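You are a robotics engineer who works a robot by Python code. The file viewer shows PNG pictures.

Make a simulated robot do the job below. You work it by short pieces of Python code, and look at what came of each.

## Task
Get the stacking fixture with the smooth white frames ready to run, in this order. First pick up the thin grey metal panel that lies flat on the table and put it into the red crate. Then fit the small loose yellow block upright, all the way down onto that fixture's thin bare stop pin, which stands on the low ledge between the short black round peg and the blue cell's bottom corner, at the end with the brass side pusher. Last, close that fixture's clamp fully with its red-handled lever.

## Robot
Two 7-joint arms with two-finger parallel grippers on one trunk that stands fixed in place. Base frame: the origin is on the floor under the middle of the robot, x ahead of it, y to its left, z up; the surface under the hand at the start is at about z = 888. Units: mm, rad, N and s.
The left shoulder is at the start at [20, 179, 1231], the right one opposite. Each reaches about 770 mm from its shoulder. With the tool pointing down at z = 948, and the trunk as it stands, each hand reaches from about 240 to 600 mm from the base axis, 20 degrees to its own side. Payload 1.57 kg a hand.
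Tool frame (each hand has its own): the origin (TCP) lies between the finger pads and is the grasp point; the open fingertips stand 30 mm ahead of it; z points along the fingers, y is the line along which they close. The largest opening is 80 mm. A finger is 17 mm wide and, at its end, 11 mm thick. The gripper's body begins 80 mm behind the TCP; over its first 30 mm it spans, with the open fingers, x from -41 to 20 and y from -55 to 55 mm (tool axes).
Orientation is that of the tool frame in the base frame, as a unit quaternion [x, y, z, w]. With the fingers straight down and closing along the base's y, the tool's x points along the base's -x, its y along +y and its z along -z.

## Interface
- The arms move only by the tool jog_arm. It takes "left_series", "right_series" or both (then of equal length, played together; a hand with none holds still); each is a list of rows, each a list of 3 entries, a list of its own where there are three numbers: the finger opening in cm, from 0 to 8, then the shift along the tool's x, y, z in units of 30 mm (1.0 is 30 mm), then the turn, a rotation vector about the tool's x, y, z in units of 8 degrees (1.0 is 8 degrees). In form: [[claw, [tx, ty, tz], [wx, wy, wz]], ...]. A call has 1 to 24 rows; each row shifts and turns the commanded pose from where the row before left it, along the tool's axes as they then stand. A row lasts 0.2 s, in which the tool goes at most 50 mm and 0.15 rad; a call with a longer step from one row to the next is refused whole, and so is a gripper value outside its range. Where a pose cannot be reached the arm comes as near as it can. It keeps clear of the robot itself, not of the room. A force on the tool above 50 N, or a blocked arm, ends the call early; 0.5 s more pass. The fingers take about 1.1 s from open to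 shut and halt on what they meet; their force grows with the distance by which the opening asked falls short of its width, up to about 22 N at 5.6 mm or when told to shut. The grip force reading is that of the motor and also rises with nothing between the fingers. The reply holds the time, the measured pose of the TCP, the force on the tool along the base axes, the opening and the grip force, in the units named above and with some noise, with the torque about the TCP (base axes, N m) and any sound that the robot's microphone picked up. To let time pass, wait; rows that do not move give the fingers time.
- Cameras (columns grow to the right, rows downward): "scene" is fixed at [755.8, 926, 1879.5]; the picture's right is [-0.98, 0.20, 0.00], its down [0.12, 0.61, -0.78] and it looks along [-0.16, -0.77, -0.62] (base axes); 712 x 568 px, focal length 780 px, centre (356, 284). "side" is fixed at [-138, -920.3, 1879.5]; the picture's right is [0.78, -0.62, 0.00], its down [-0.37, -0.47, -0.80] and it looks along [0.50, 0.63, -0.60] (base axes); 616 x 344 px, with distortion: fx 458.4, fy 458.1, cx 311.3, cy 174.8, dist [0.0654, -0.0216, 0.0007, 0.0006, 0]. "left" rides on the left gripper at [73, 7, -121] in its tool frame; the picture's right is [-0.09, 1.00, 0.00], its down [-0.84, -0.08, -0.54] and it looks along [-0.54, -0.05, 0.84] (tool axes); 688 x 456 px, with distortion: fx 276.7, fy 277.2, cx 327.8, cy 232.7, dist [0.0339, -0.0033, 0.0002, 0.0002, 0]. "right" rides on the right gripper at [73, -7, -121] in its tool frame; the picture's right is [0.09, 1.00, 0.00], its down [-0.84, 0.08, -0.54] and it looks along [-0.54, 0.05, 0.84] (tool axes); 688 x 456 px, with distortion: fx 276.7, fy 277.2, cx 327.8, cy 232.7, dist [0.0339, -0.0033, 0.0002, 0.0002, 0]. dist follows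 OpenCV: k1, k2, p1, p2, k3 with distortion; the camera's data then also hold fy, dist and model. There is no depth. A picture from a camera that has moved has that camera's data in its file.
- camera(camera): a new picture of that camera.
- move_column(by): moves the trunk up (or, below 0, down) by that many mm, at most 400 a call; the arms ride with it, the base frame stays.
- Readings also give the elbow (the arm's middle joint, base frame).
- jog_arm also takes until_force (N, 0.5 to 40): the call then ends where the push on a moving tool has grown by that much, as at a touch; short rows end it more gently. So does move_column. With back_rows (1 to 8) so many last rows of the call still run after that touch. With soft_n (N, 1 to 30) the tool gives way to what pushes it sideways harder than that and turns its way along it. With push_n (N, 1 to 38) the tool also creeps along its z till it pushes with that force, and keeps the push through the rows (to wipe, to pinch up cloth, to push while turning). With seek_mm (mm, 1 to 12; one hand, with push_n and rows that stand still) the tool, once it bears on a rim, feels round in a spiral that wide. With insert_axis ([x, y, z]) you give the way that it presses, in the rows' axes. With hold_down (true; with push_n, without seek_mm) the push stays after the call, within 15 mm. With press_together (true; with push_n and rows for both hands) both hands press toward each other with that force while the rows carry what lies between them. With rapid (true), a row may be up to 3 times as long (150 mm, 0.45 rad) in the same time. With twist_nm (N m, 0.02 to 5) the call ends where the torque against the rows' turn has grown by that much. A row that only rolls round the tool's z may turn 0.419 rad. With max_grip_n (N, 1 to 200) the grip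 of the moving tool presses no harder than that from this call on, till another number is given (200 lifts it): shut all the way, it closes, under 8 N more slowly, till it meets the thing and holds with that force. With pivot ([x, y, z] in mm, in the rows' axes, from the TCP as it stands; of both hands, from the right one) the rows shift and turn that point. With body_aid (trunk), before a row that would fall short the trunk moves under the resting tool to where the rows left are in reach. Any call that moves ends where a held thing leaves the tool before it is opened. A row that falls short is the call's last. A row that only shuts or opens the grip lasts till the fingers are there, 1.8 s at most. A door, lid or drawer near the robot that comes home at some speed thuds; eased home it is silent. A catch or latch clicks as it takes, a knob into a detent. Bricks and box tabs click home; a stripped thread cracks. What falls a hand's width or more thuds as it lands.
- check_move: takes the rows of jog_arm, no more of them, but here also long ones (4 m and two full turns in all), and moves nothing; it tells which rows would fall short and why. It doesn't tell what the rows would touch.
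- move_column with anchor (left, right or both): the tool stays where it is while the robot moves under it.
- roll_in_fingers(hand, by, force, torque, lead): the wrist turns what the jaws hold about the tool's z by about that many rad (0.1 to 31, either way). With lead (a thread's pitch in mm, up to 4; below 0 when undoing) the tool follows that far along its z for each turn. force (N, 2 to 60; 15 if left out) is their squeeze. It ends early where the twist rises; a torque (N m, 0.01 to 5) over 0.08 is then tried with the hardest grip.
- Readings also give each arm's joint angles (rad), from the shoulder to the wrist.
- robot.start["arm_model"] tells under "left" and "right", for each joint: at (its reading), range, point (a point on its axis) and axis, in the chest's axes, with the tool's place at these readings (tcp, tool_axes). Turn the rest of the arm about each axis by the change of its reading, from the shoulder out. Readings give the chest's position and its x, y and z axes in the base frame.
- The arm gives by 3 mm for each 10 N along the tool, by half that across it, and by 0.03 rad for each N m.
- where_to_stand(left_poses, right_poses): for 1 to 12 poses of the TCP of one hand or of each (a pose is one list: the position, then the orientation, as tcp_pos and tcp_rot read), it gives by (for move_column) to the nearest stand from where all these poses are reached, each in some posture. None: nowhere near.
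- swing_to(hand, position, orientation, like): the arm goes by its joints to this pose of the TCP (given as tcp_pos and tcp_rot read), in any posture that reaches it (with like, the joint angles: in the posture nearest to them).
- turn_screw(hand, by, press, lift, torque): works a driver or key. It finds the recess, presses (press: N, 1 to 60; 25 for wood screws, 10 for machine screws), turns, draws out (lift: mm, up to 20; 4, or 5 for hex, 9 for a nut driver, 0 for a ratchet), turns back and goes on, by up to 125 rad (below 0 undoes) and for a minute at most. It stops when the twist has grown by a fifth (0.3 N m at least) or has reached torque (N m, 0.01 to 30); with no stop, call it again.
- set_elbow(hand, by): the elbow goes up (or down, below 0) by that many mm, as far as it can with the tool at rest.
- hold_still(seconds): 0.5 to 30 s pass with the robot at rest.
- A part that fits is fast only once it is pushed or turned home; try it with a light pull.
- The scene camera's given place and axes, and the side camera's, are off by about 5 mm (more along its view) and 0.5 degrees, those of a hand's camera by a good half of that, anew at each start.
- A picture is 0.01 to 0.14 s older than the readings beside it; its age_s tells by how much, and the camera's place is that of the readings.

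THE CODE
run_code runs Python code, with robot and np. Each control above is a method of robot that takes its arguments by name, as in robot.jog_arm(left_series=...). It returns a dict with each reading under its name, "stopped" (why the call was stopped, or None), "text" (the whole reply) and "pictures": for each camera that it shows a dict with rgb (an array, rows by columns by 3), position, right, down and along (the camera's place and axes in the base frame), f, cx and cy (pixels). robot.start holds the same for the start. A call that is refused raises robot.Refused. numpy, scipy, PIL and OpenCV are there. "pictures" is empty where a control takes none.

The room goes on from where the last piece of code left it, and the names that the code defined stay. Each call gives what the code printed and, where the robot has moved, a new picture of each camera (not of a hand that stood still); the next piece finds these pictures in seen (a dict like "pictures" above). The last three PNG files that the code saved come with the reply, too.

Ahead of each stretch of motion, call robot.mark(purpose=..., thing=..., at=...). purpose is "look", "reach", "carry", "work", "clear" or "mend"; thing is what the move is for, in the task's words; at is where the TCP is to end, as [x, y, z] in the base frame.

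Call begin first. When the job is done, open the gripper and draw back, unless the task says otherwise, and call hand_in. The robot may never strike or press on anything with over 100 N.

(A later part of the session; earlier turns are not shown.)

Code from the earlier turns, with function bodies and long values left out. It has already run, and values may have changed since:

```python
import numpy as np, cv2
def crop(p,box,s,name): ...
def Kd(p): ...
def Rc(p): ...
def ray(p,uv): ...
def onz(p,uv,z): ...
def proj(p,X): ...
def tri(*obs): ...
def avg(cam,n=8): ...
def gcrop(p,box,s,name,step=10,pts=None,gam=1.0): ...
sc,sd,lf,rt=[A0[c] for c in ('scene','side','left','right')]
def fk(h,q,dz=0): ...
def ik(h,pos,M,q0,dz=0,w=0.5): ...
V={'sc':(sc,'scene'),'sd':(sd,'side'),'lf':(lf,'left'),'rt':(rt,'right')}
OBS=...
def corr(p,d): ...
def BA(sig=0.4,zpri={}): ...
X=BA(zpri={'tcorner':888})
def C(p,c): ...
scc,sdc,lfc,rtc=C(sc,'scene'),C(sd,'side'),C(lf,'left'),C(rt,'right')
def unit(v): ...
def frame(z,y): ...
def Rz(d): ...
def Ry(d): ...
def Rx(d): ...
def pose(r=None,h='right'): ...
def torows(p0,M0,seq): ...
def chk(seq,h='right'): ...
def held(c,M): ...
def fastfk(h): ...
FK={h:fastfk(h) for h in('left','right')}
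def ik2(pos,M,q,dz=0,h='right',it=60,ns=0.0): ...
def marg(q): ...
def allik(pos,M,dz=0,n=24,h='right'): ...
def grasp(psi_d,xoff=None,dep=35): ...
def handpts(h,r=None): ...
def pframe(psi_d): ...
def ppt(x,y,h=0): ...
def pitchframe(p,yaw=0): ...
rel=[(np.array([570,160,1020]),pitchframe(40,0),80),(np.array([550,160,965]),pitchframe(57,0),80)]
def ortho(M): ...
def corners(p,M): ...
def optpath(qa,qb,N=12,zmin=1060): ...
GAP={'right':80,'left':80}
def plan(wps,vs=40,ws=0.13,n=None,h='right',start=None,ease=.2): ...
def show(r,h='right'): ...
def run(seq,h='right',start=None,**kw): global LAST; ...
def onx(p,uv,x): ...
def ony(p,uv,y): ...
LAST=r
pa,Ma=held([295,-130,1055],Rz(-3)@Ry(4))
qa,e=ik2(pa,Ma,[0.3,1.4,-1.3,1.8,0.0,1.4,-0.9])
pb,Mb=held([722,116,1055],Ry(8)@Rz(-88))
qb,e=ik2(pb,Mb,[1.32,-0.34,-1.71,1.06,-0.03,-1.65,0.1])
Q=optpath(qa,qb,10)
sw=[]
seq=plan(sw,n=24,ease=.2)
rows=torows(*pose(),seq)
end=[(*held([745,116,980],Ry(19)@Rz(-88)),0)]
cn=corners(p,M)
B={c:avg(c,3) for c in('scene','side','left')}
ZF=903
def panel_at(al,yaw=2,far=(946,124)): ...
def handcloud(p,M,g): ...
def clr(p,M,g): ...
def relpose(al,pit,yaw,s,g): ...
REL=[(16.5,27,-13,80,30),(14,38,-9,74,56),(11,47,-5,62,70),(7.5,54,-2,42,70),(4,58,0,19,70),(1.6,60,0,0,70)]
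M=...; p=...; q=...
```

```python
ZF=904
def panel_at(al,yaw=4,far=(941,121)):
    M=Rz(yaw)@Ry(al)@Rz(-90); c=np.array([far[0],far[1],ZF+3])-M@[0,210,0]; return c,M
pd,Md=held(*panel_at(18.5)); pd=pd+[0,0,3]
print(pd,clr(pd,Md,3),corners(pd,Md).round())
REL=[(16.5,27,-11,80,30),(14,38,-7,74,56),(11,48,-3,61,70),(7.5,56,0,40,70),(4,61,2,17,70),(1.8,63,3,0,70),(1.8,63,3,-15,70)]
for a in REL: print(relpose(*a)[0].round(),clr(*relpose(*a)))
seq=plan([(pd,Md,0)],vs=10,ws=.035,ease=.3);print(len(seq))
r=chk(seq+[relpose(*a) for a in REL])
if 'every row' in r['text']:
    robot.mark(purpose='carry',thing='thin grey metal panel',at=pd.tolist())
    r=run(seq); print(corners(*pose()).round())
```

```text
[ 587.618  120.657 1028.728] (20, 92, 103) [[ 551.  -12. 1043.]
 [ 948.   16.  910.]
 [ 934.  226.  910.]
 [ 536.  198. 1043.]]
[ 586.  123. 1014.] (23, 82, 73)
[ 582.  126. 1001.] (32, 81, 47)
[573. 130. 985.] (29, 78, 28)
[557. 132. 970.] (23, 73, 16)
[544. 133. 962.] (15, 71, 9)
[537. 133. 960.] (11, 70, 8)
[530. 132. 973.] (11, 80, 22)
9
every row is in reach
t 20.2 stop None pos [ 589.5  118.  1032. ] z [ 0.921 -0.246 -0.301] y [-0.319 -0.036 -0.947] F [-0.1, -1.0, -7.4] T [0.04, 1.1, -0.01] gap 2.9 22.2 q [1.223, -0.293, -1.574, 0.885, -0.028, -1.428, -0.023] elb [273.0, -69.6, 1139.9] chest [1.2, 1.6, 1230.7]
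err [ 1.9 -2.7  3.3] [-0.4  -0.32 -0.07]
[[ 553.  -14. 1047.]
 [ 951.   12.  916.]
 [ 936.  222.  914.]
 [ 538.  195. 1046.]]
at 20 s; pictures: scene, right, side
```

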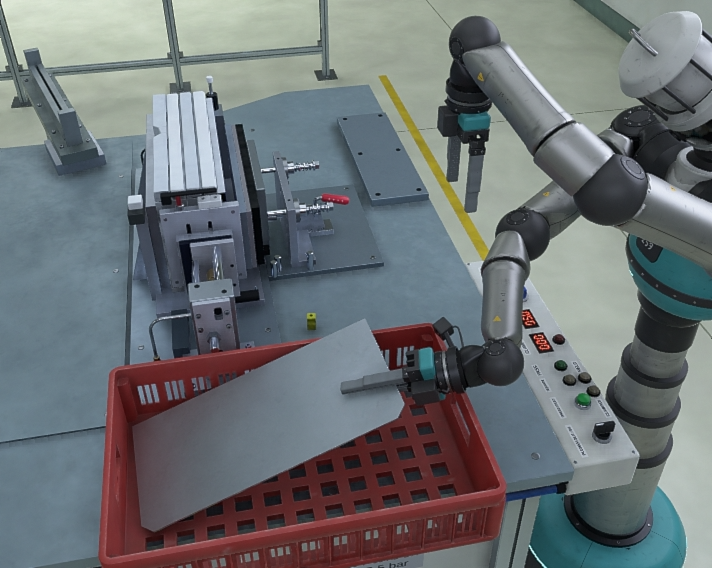

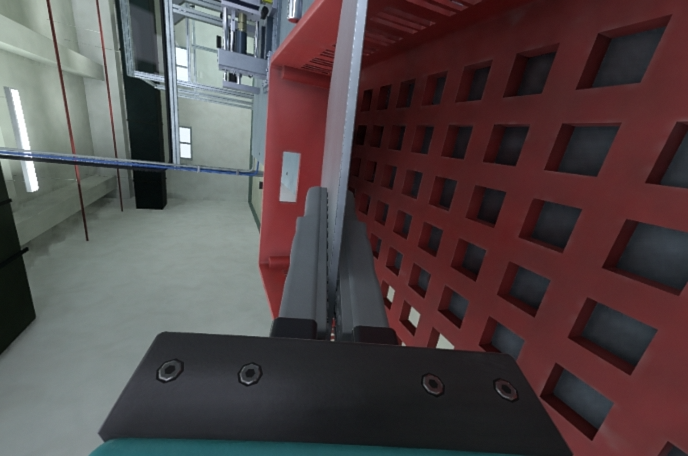

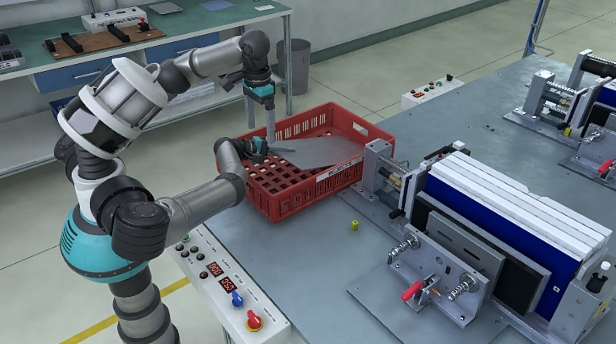

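```python
p,M=pose()
s1=[(p+np.array([0,4,-8])*f,M,0) for f in (.4,.8,1)]
p1=s1[-1][0]
s1+=[(p1,M,14),(p1,M,18)]
GAP['right']=18
s2=plan([(lambda t:(t[0]+[0,3,0],t[1],t[2]))(relpose(*a)) for a in [(16.5,27,-11,80,38),(14,38,-7,74,60),(11,48,-3,61,70),(7.5,56,0,40,70),(5,60,1.5,24,70)]],n=19,start=(p1,M),ease=.2)
seq=s1+s2
r=chk(seq)
robot.mark(purpose='carry',thing='thin grey metal panel',at=seq[-1][0].tolist())
r=run(seq);print([l for l in r['text'].split('\n') if 'sound' in l or 'hear' in l]);print(clr(*pose(),70))
B={c:avg(c,3) for c in('scene','left')}
gcrop(B['scene'],(60,250,560,568),2.5,'a.png',20)
gcrop(B['left'],(280,40,688,380),3,'c.png',20)
```

```text
every row is in reach
t 26.6 stop None pos [543.8 133.7 961.7] z [ 0.496  0.013 -0.868] y [-0.868 -0.02  -0.496] F [-1.1, 0.8, -0.9] T [-0.02, -0.01, -0.01] gap 68.7 0.1 q [1.211, -0.223, -1.265, 0.888, 0.611, -1.36, -0.518] elb [279.9, -90.7, 1138.3] chest [0.3, 0.4, 1230.7]
err [-4.1 -1.7 -1.6] [ 0.05  0.24 -0.14]
[]
(14, 71, 9)
at 27 s; pictures: scene, right, side, a.png, c.png
```

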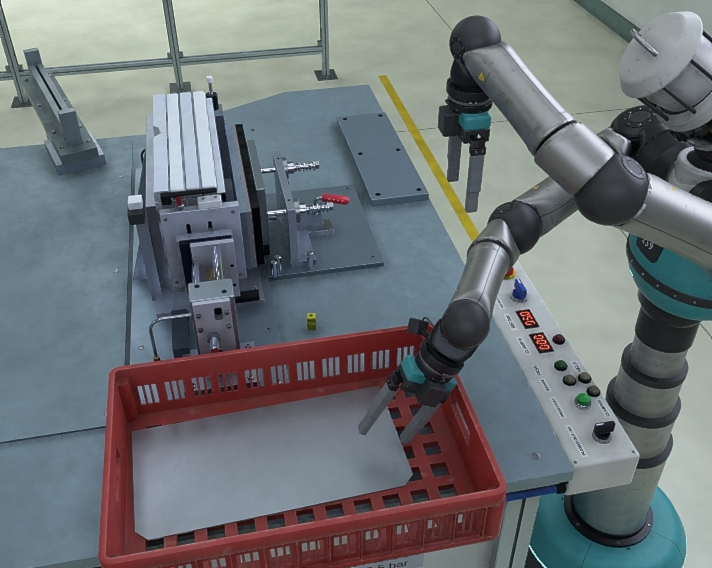

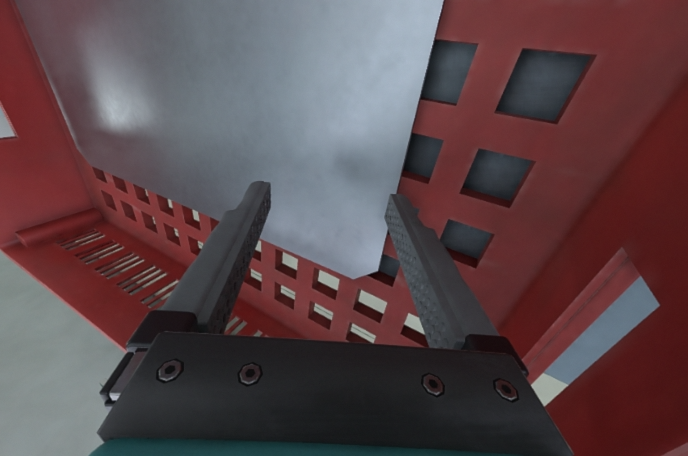

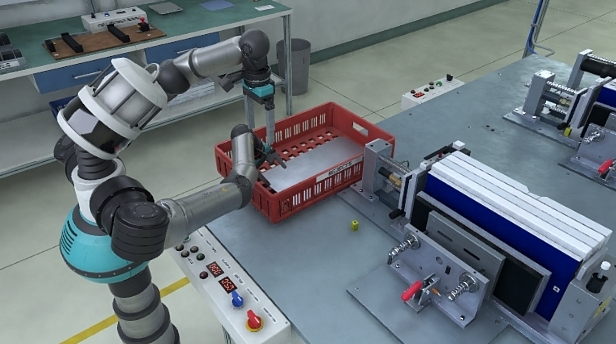

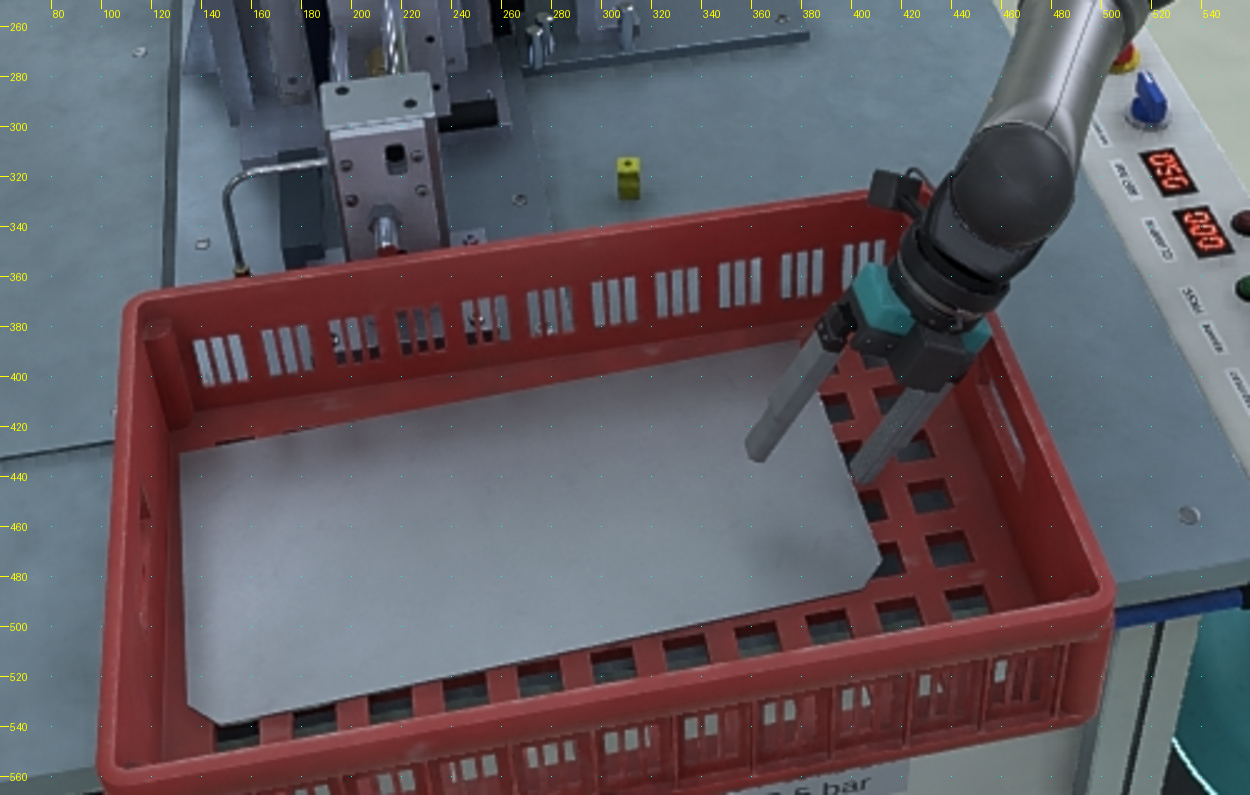

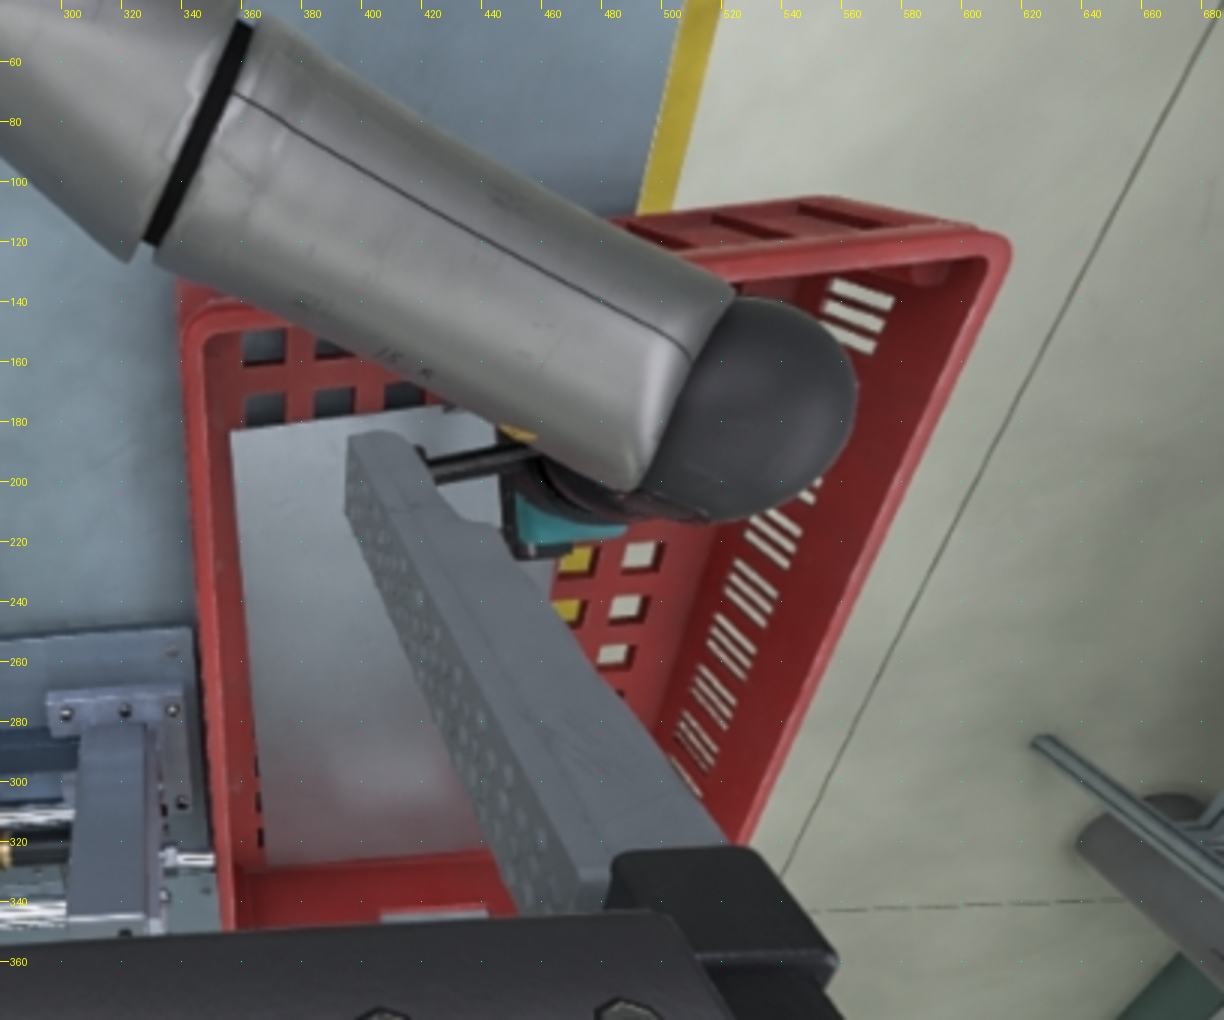

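```python
print(r['text'][-420:])
for uv in [(306.4,312.4),(315.3,312.4),(315.5,318.4),(306.5,318.5)]: print(onz(scc,uv,921.5).round(1))
for uv in [(358.5,273.3),(366,274.3),(364.5,279.8),(357.5,278.7)]: print(onz(rtc,uv,921.5).round(1))
print(ony(scc,(311,329.5),-186))
def bframe(pit,az): return Rz(az)@Ry(pit)@frame([1,0,0],[0,-1,0])
print(bframe(35,0))
BT=X['block'];PIN=X['pin']
for pit in (32,36,40):
    Mb_=bframe(pit,-10);Mp_=bframe(pit,0)
    gb=BT-[0,0,10]-Mb_[:,2]*21; gp=np.array([PIN[0],PIN[1],938.6])-Mp_[:,2]*21
    wp=[([545,125,1035],pitchframe(50,0)@Rz(-20),60),([580,0,1060],pitchframe(32,-3)@Rz(-70),45),([565,-125,1040],bframe(pit-2,-8),40),(gb-Mb_[:,2]*60+[0,0,15],Mb_,40),(gb,Mb_,40),(gp+[0,0,30],Mp_,0),(gp,Mp_,0)]
    q=np.array(LAST['right_joint angles'])
    for p,M,g in wp:
        q,e=ik2(np.array(p),M,q); print(np.round(p),M[:,0].round(2),q.round(2),round(e,1),FK['right'](q)[2][[3,5]].round().tolist())
    chk(wp)
```

```text
0.8, -0.9]
right_wrist_torque: [-0.02, -0.01, -0.01]
right_finger_gap: 68.7
right_gripper_force: 0.1
right_joint angles: [1.211, -0.223, -1.265, 0.888, 0.611, -1.36, -0.518]
right_elbow: [279.9, -90.7, 1138.3]
right joints allow a turn about the tool's z of: [2.618, -2.618]
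trunk travel left (down, up): [-284.0, 286.0]
chest position: [0.3, 0.4, 1230.7]
chest axes: [[1.0, 0.0, 0.0], [0.0, 1.0, 0.0], [0.0, 0.0, 1.0]]
[ 627.  -203.5  921.5]
[ 610.4 -199.9  921.5]
[ 612.9 -182.5  921.5]
[ 629.5 -185.9  921.5]
[ 610.7 -203.7  921.5]
[ 612.  -185.3  921.5]
[ 629.8 -185.9  921.5]
[ 628.  -203.4  921.5]
[ 622.237 -186.     892.348]
[[ 0.574  0.     0.819]
 [ 0.    -1.     0.   ]
 [ 0.819  0.    -0.574]]
[ 545  125 1035] [ 0.26 -0.94  0.22] [ 1.32 -0.11 -1.34  1.2   0.58 -1.48 -0.69] 0.0 [[300.0, -120.0, 1167.0], [410.0, 125.0, 1196.0]]
[ 580    0 1060] [ 0.48 -0.37  0.8 ] [ 1.46  0.31 -1.62  1.61  0.44 -1.34 -1.26] 0.0 [[304.0, -241.0, 1197.0], [402.0, 9.0, 1171.0]]
[ 565 -125 1040] [ 0.5  -0.07  0.87] [ 1.5   0.66 -1.77  1.85  0.36 -1.27 -1.48] 0.0 [[267.0, -335.0, 1207.0], [385.0, -100.0, 1145.0]]
[ 552. -182.  969.] [ 0.52 -0.09  0.85] [ 1.38  0.78 -1.84  1.83  0.22 -1.15 -1.4 ] 0.0 [[242.0, -363.0, 1180.0], [377.0, -152.0, 1081.0]]
[ 602. -191.  923.] [ 0.52 -0.09  0.85] [ 1.3   0.65 -1.85  1.48  0.19 -0.94 -1.39] 0.0 [[258.0, -332.0, 1156.0], [427.0, -160.0, 1034.0]]
[ 697. -290.  980.] [0.53 0.   0.85] [ 1.54  0.58 -2.16  0.9   0.81 -0.21 -1.88] 0.0 [[276.0, -319.0, 1207.0], [519.0, -290.0, 1091.0]]
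[ 697. -290.  950.] [0.53 0.   0.85] [ 1.44  0.55 -2.1   0.8   0.73 -0.17 -1.84] 0.0 [[278.0, -309.0, 1182.0], [519.0, -290.0, 1061.0]]
every row is in reach
[ 545  125 1035] [ 0.26 -0.94  0.22] [ 1.32 -0.11 -1.34  1.2   0.58 -1.48 -0.69] 0.0 [[300.0, -120.0, 1167.0], [410.0, 125.0, 1196.0]]
[ 580    0 1060] [ 0.48 -0.37  0.8 ] [ 1.46  0.31 -1.62  1.61  0.44 -1.34 -1.26] 0.0 [[304.0, -241.0, 1197.0], [402.0, 9.0, 1171.0]]
[ 565 -125 1040] [ 0.55 -0.08  0.83] [ 1.51  0.66 -1.75  1.83  0.46 -1.26 -1.55] 0.0 [[268.0, -334.0, 1211.0], [393.0, -101.0, 1157.0]]
[ 556. -183.  974.] [ 0.58 -0.1   0.81] [ 1.4   0.78 -1.81  1.8   0.35 -1.13 -1.49] 0.0 [[243.0, -363.0, 1186.0], [388.0, -153.0, 1098.0]]
[ 603. -191.  924.] [ 0.58 -0.1   0.81] [ 1.31  0.65 -1.82  1.46  0.31 -0.92 -1.49] 0.0 [[259.0, -332.0, 1161.0], [436.0, -162.0, 1047.0]]
[ 698. -290.  981.] [0.59 0.   0.81] [ 1.55  0.55 -2.17  0.84  1.29 -0.24 -2.34] 0.0 [[280.0, -312.0, 1211.0], [528.0, -290.0, 1104.0]]
[ 698. -290.  951.] [0.59 0.   0.81] [ 1.47  0.51 -2.17  0.74  1.33 -0.19 -2.37] 0.0 [[284.0, -300.0, 1190.0], [528.0, -290.0, 1074.0]]
every row is in reach
[ 545  125 1035] [ 0.26 -0.94  0.22] [ 1.32 -0.11 -1.34  1.2   0.58 -1.48 -0.69] 0.0 [[300.0, -120.0, 1167.0], [410.0, 125.0, 1196.0]]
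[ 580    0 1060] [ 0.48 -0.37  0.8 ] [ 1.46  0.31 -1.62  1.61  0.44 -1.34 -1.26] 0.0 [[304.0, -241.0, 1197.0], [402.0, 9.0, 1171.0]]
[ 565 -125 1040] [ 0.61 -0.09  0.79] [ 1.52  0.65 -1.72  1.8   0.57 -1.25 -1.61] 0.0 [[269.0, -333.0, 1215.0], [401.0, -102.0, 1169.0]]
[ 559. -184.  979.] [ 0.63 -0.11  0.77] [ 1.42  0.77 -1.77  1.77  0.48 -1.12 -1.58] 0.0 [[245.0, -362.0, 1192.0], [401.0, -156.0, 1114.0]]
[ 604. -192.  925.] [ 0.63 -0.11  0.77] [ 1.33  0.64 -1.79  1.44  0.44 -0.91 -1.6 ] 0.0 [[261.0, -331.0, 1165.0], [446.0, -164.0, 1060.0]]
[ 699. -290.  982.] [0.64 0.   0.77] [ 1.5   0.55 -1.98  0.76  1.49 -0.38 -2.68] 0.0 [[281.0, -308.0, 1201.0], [538.0, -290.0, 1117.0]]
[ 699. -290.  952.] [0.64 0.   0.77] [ 1.42  0.5  -1.95  0.66  1.55 -0.34 -2.77] 0.0 [[284.0, -295.0, 1180.0], [538.0, -290.0, 1087.0]]
every row is in reach
at 27 s; pictures: scene, side
```

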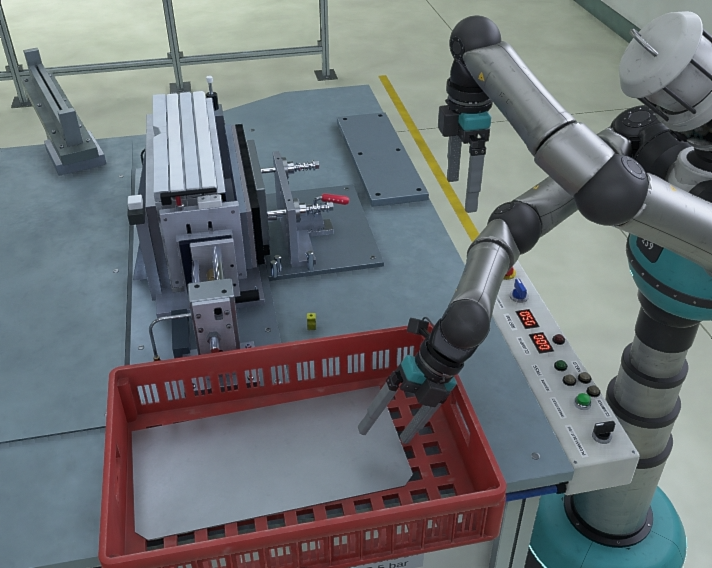

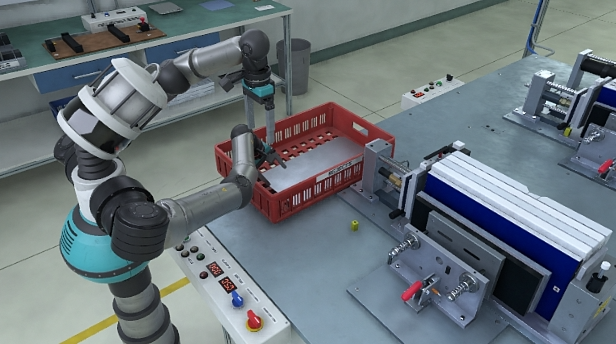

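```python
PIT=34
Mb_=bframe(PIT,-7); gb=BT-[0,0,10]-Mb_[:,2]*21
wp=[([541,126,1030],pitchframe(51,0)@Rz(-16),60),([580,5,1058],pitchframe(32,-3)@Rz(-68),45),([566,-125,1036],bframe(PIT-2,-7),40),(gb-Mb_[:,2]*45+[0,0,12],Mb_,40)]
seq=plan(wp,vs=30,ws=.13)
print(len(seq))
for p,M,g in seq[::2]:
    c=handcloud(p,M,g); ins=(c[:,0]>431)
    d=np.hypot(np.maximum(np.maximum(c[:,1]+21,-31-c[:,1]),0),np.maximum(c[:,2]-1011,0))[ins].min()
    dl=np.linalg.norm(np.maximum(np.abs(c-[399,-45,1346])-[9,55,100],0),axis=1).min()
    print(p.round(),clr(p,M,g)[0],round(d),round(dl))
r=chk(seq)
if 'every row' in r['text']:
    robot.mark(purpose='reach',thing='small loose yellow block',at=gb.tolist())
    r=run(seq)
    rt3=avg('right',8); sc3=avg('scene',8); sd3=avg('side',8)
    r3=C(rt3,'right');print(proj(r3,[BT,PIN,X['ledge'],X['bscrew'],X['peg']]))
    gcrop(rt3,(230,0,560,260),4,'a.png',20,pts=proj(r3,[BT,PIN,X['ledge'],X['bscrew'],X['peg']]),gam=.8)
```

```text
23
[544. 134. 965.] 14 72 110
[542. 133. 990.] 23 91 97
[ 541.  126. 1030.] 43 127 81
[ 548.  109. 1043.] 55 102 71
[ 560.   81. 1051.] 60 70 54
[ 574.   45. 1056.] 63 36 36
[ 580.   -7. 1058.] 65 16 27
[ 572.  -64. 1051.] 58 20 34
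[ 566. -119. 1038.] 46 56 47
[ 566. -162. 1003.] 18 79 85
[ 566. -182.  971.] 0 93 120
[ 566. -188.  960.] 0 98 131
every row is in reach
t 31.5 stop None pos [ 567.9 -187.5  959.2] z [ 0.825 -0.094 -0.557] y [-0.114 -0.993 -0.002] F [-0.1, 1.0, 0.3] T [-0.03, -0.01, 0.01] gap 40.9 0.0 q [1.417, 0.77, -1.892, 1.74, 0.271, -1.009, -1.438] elb [244.2, -363.8, 1184.6] chest [1.3, 0.3, 1230.3]
err [ 2.2  0.2 -1.2] [ 0.1  -0.16  0.44]
[[328.545 179.721]
 [437.094  73.274]
 [406.685 102.373]
 [318.017 110.548]
 [400.981  67.999]]
at 32 s; pictures: scene, right, side, a.png
```

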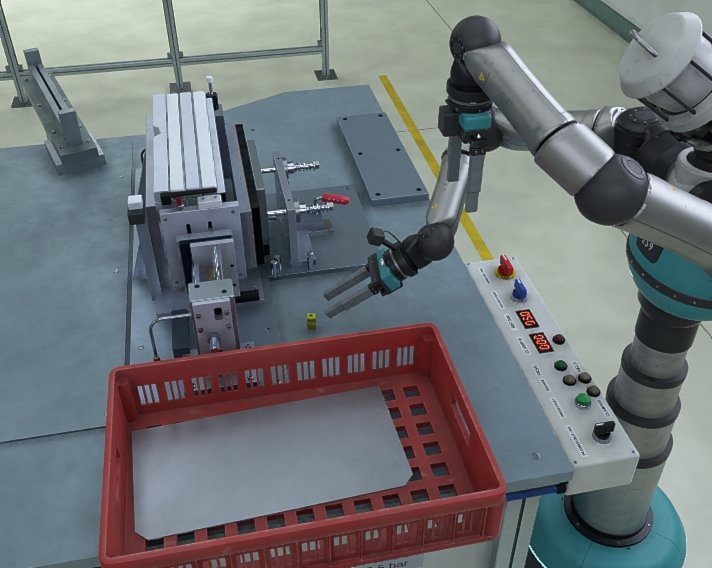

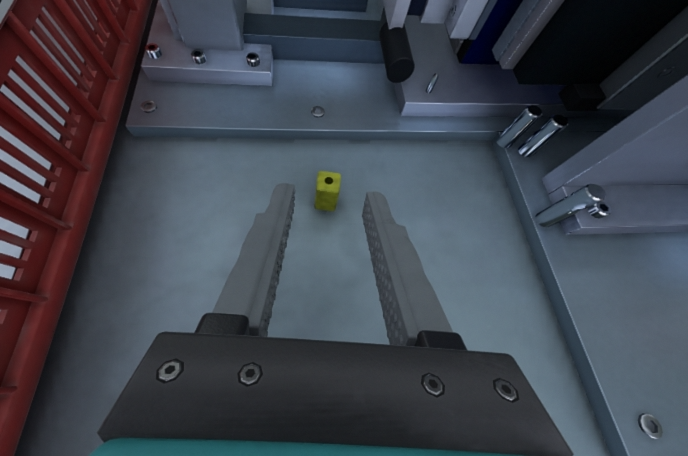

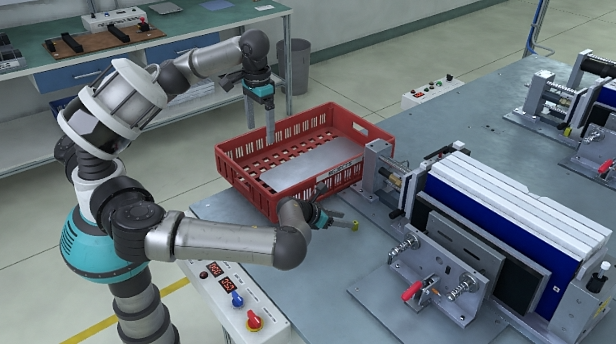

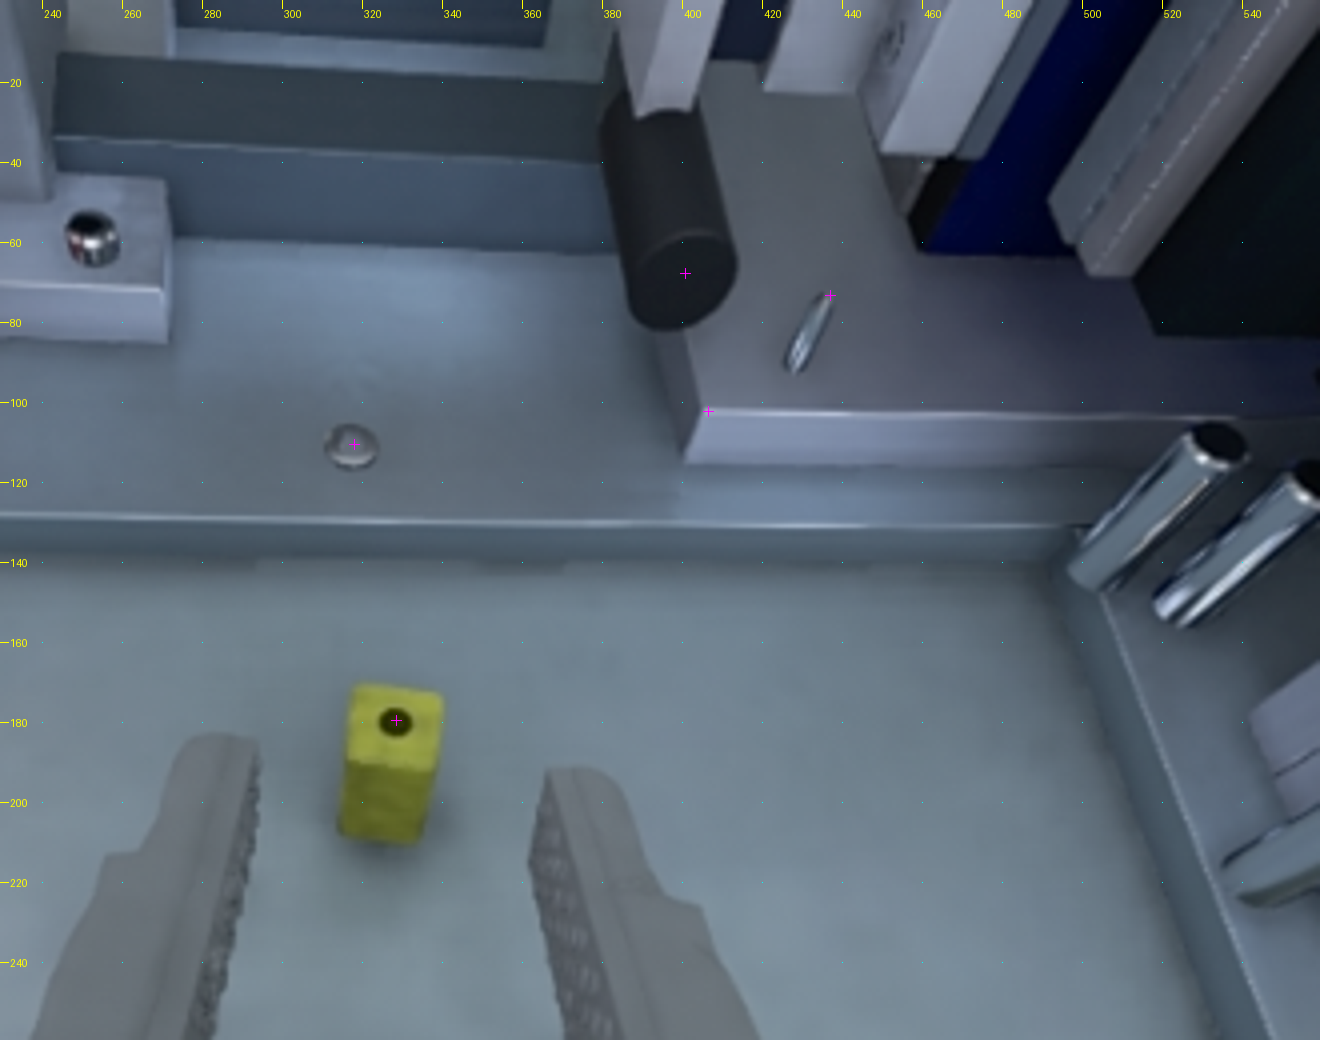

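```python
gcrop(rt3,(280,160,380,225),12,'a.png',5,gam=.8)
gcrop(rt3,(375,45,455,120),14,'b.png',5,gam=.8)
gcrop(rt3,(480,90,688,456),3,'c.png',20,gam=.8)
```

```text
at 32 s; pictures: a.png, b.png, c.png
```

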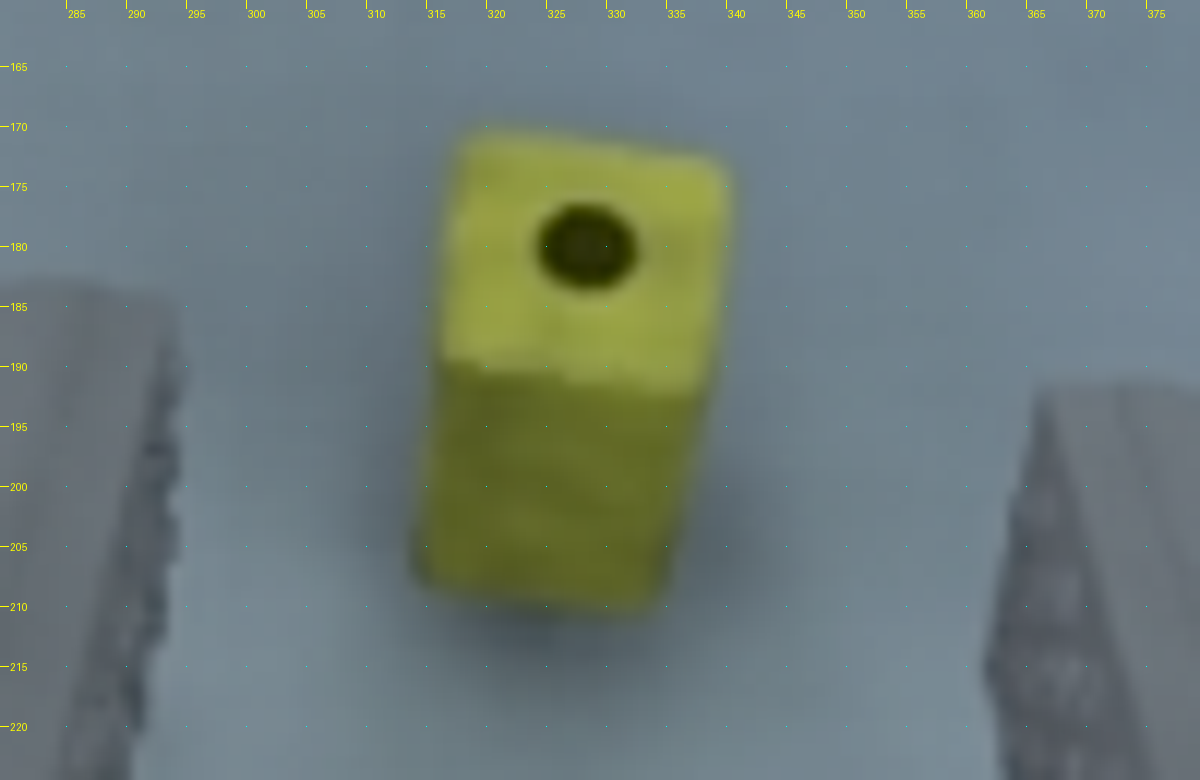

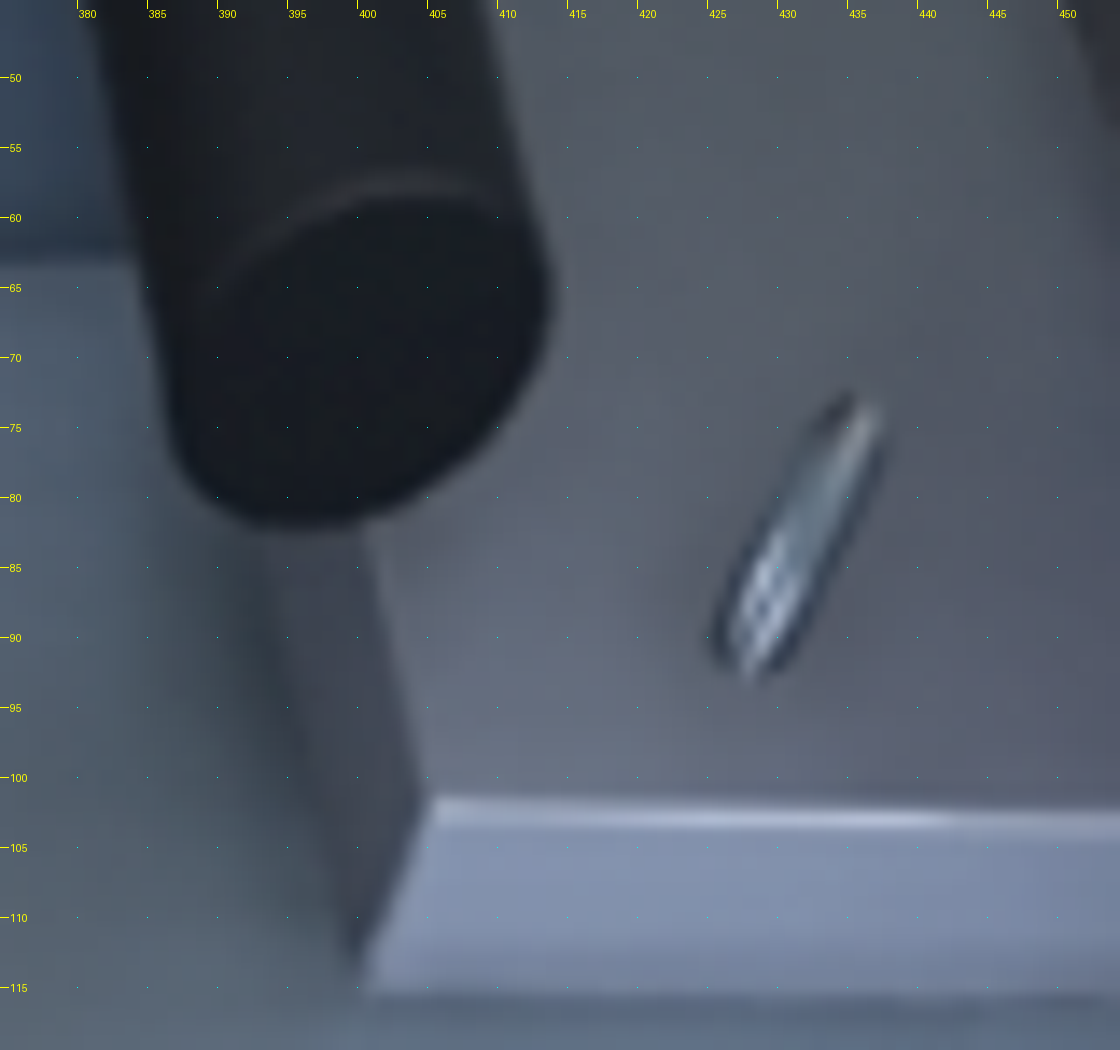

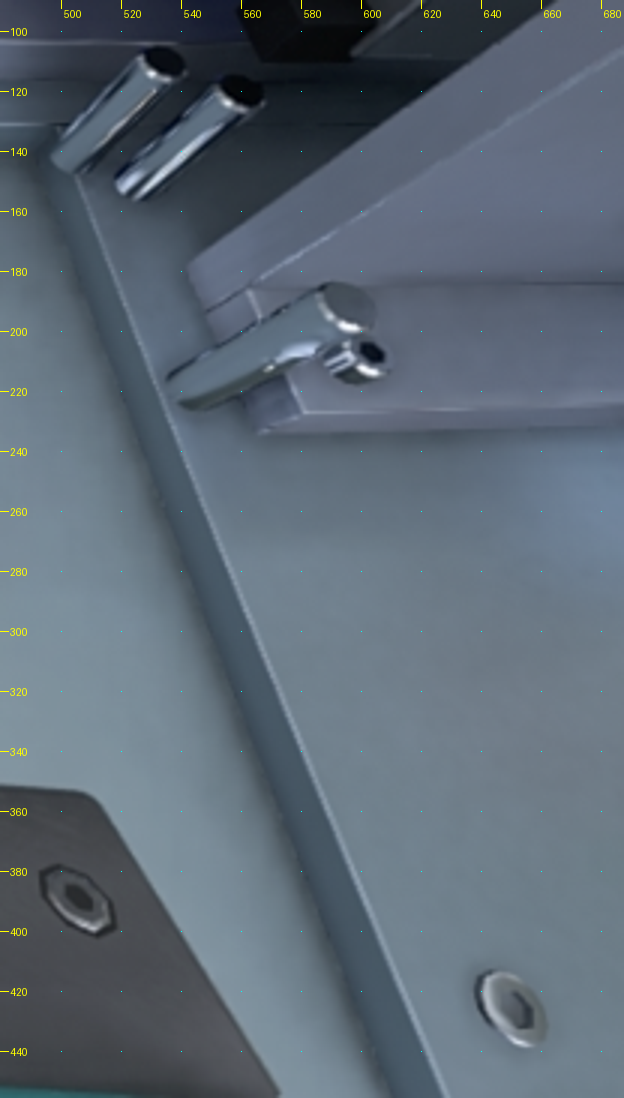

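```python
V['r3']=(rt3,'right')
OBS['block']['r3']=(328.4,180.1);OBS['pin']['r3']=(435.8,73.8);OBS['ledge']['r3']=(404.9,102.4);OBS['peg']['r3']=(400.2,69.6);OBS['bscrew']['r3']=(317.4,110.7);OBS['cscrew']['r3']=(650.8,425.8)
import io,contextlib
X=BA(zpri={})
scc,sdc,lfc,rtc,r3=C(sc,'scene'),C(sd,'side'),C(lf,'left'),C(rt,'right'),C(rt3,'right')
BT=X['block'];PIN=X['pin']
cs=np.array([onz(r3,uv,BT[2]) for uv in [(317.5,170),(340.8,172.8),(338.9,192.5),(315.8,189.4)]]);print(cs,cs.mean(0))
print([ (np.linalg.norm(cs[i]-cs[i-1]).round(1),np.degrees(np.arctan2(*(cs[i]-cs[i-1])[1::-1])).round(1)) for i in range(4)])
print('bottom',onx(r3,(313.6,208.7),cs[3,0]),onx(r3,(334.5,211),cs[2,0]))
print('hole d',np.linalg.norm(onz(r3,(324.2,180),BT[2])-onz(r3,(332.7,180.4),BT[2])))
print('pin base',onz(r3,(428,90.5),X['ledge'][2]),onx(r3,(428,90.5),PIN[0]),np.linalg.norm(onz(r3,(424.8,90),916)-onz(r3,(431.3,91.5),916)))
print('peg',[onx(r3,uv,X['peg'][0]).round(1) for uv in [(414,66),(386.5,74),(403,57),(396,82.4),(412,72.5)]])
p,M=pose()
for uv in [(294,184.5),(366,191.5),(361.5,215),(270,191),(386,197),(255.5,213),(405,226.5)]:
    o,v=ray(r3,uv);o=M.T@(o-p);v=M.T@v; print(uv,(o+v*(8.5-o[0])/v[0]).round(1),(o+v*(30-o[2])/v[2]).round(1))
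```

```text
scene [-2.777 -0.968 -3.433] [ 0.208 -0.008  0.475]
side [2.818 0.636 0.677] [0.074 0.154 0.001]
left [-0.027 -1.403  0.458] [ 0.159 -0.109  0.161]
right [ 0.059  1.187 -1.932] [ 0.134  0.232 -0.337]
pFR [ 347.7 -359.2  894.5] {'sc': [-0.1, 0.3], 'sd': [0.1, -0.5], 'rt': [-0.2, -0.0], 'lf': [-0.0, -0.2]}
pFL [346.1  60.5 894.4] {'sc': [-0.4, 0.1], 'sd': [-0.4, 0.0], 'rt': [0.1, 0.2], 'lf': [-0.2, -0.2]}
pR1 [ 155.6 -360.1  928.6] {'sc': [-0.0, -0.0], 'rt': [0.0, -0.0]}
pR2 [ 138.2 -341.7  932. ] {'sc': [0.0, 0.0], 'rt': [-0.0, 0.0]}
pL1 [137.1  42.  932. ] {'sc': [-0.2, 0.0], 'rt': [0.1, -0.1]}
pL2 [151.9  59.1 926.7] {'sc': [0.4, -0.1], 'rt': [-0.1, 0.2]}
tcorner [270.3 227.8 890.6] {'sc': [0.1, -0.0], 'rt': [-0.1, 0.1]}
tscrew [319.  189.7 892.9] {'sc': [-0.1, -0.1], 'rt': [0.1, -0.5], 'lf': [0.1, 0.3]}
block [ 618.9 -194.1  922.1] {'sc': [0.1, 0.0], 'sd': [0.0, 0.2], 'rt': [0.0, -0.2], 'lf': [-0.2, 0.1], 'r3': [-0.1, -0.1]}
ledge [ 700.5 -266.4  917.3] {'sc': [-0.3, 0.0], 'sd': [0.0, -0.4], 'rt': [0.4, -0.3], 'r3': [0.2, 0.1]}
pin [ 713.7 -288.9  934.4] {'sc': [0.0, 0.1], 'sd': [0.1, -0.2], 'rt': [0.1, -0.1], 'r3': [0.1, 0.0]}
peg [ 711.3 -256.4  939.2] {'sc': [-0.2, -0.1], 'sd': [-0.2, 0.5], 'rt': [0.1, -0.4], 'r3': [-0.0, -0.1]}
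bscrew [ 703.4 -191.1  904.2] {'sc': [0.1, 0.1], 'sd': [0.0, -0.1], 'rt': [-0.1, 0.4], 'lf': [-0.1, -0.1], 'r3': [-0.0, 0.1]}
cscrew [ 458.  -375.5  904.6] {'sc': [0.1, -0.4], 'sd': [0.1, 0.3], 'rt': [0.1, 0.2], 'lf': [0.0, 0.2], 'r3': [-0.1, 0.1]}
cscrew2 [ 458.3 -660.3  904.2] {'sc': [0.4, 0.5], 'rt': [-0.3, 0.4]}
ccorner [ 438.4 -355.7  901.9] {'sc': [0.3, 0.0], 'sd': [0.3, -0.1], 'rt': [-0.3, 0.3], 'lf': [0.2, -0.3]}
h1 [ 623.8 -413.1 1045.6] {'sc': [-0.0, -0.1], 'sd': [-0.0, 0.1], 'lf': [0.1, 0.0]}
h2 [ 623.5 -587.8 1045.5] {'sc': [0.1, -0.1], 'sd': [-0.1, 0.2], 'lf': [0.1, 0.2]}
k1 [ 393.6 -608.9  911.4] {'sc': [-0.1, -0.1], 'rt': [0.1, -0.1]}
k2 [ 293.5 -609.2  911.2] {'sc': [-0.0, -0.0], 'rt': [0.0, -0.0]}
k3 [ 393.3 -811.3  911.3] {'sc': [-0.1, -0.1], 'rt': [0.0, -0.1]}
k4 [ 293.3 -812.3  910.1] {'sc': [-0.1, -0.1], 'rt': [0.0, -0.0]}
boxc [159.2 210.9 887.8] {'sc': [0.0, -0.0], 'rt': [-0.0, 0.0]}
boxc2 [259.5 210.7 887.5] {'sc': [-0.1, 0.0], 'rt': [0.1, -0.1]}
18.39825103654554
[[ 627.496 -186.73   922.138]
 [ 625.024 -203.624  922.138]
 [ 608.48  -200.957  922.138]
 [ 611.173 -184.769  922.138]] [ 618.043 -194.02   922.138]
[(np.float64(16.4), np.float64(-6.8)), (np.float64(17.1), np.float64(-98.3)), (np.float64(16.8), np.float64(170.8)), (np.float64(16.4), np.float64(80.6))]
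bottom [ 611.173 -184.253  893.403] [ 608.48  -200.811  894.05 ]
hole d 6.116072531540552
pin base [ 715.227 -289.896  917.311] [ 713.73  -289.054  918.548] 5.94991626991789
peg [array([ 711.3, -266.6,  942.4]), array([ 711.3, -246.3,  935. ]), array([ 711.3, -255.2,  949.3]), array([ 711.3, -256.6,  927.7]), array([ 711.3, -267. ,  936.9])]
(294, 184.5) [  8.5 -20.4  25.4] [  6.5 -20.7  30. ]
(366, 191.5) [ 8.5 21.6 24.9] [ 6.3 22.7 30. ]
(361.5, 215) [ 8.5 15.9 -4.1] [-10.   22.7  30. ]
(270, 191) [  8.5 -32.1  13.9] [  0.9 -35.   30. ]
(386, 197) [ 8.5 32.6 19.7] [ 3.9 35.4 30. ]
(255.5, 213) [  8.5 -34.5 -11.1] [-15.2 -44.3  30. ]
(405, 226.5) [  8.5  36.  -11.7] [-15.7  52.2  30. ]
at 32 s; pictures: none, as the robot has not moved
```

```python
BC=np.array([618.5,-194.1,922.1])
Mb_=bframe(PIT,-8.3); gb=BC-[0,0,11]-Mb_[:,2]*24
seq=plan([(gb-Mb_[:,2]*22+[0,0,3],Mb_,33),(gb,Mb_,28)],vs=11,ease=.3);print(len(seq))
robot.mark(purpose='reach',thing='small loose yellow block',at=gb.tolist())
r=run(seq)
rt4=avg('right',8); r4=C(rt4,'right'); p4,M4=pose()
print(M4.T@(BC-p4))
gcrop(rt4,(280,150,400,260),10,'a.png',5,pts=proj(r4,[BT]),gam=.8)
gcrop(rt4,(280,20,520,140),5,'b.png',10,pts=proj(r4,[PIN,X['ledge'],X['bscrew'],X['peg']]),gam=.8)
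```

```text
7
t 33.3 stop None pos [ 599.7 -190.7  923.8] z [ 0.817 -0.12  -0.564] y [-0.145 -0.989  0.   ] F [0.2, 0.3, 0.8] T [0.01, -0.01, -0.01] gap 29.6 0.1 q [1.346, 0.656, -1.885, 1.496, 0.264, -0.908, -1.424] elb [258.5, -334.3, 1165.9] chest [1.3, 0.3, 1230.3]
err [ 0.9  0.5 -0.7] [ 0.02  0.3  -0.01]
[ 9.355  0.646 16.732]
at 33 s; pictures: scene, right, side, a.png, b.png
```

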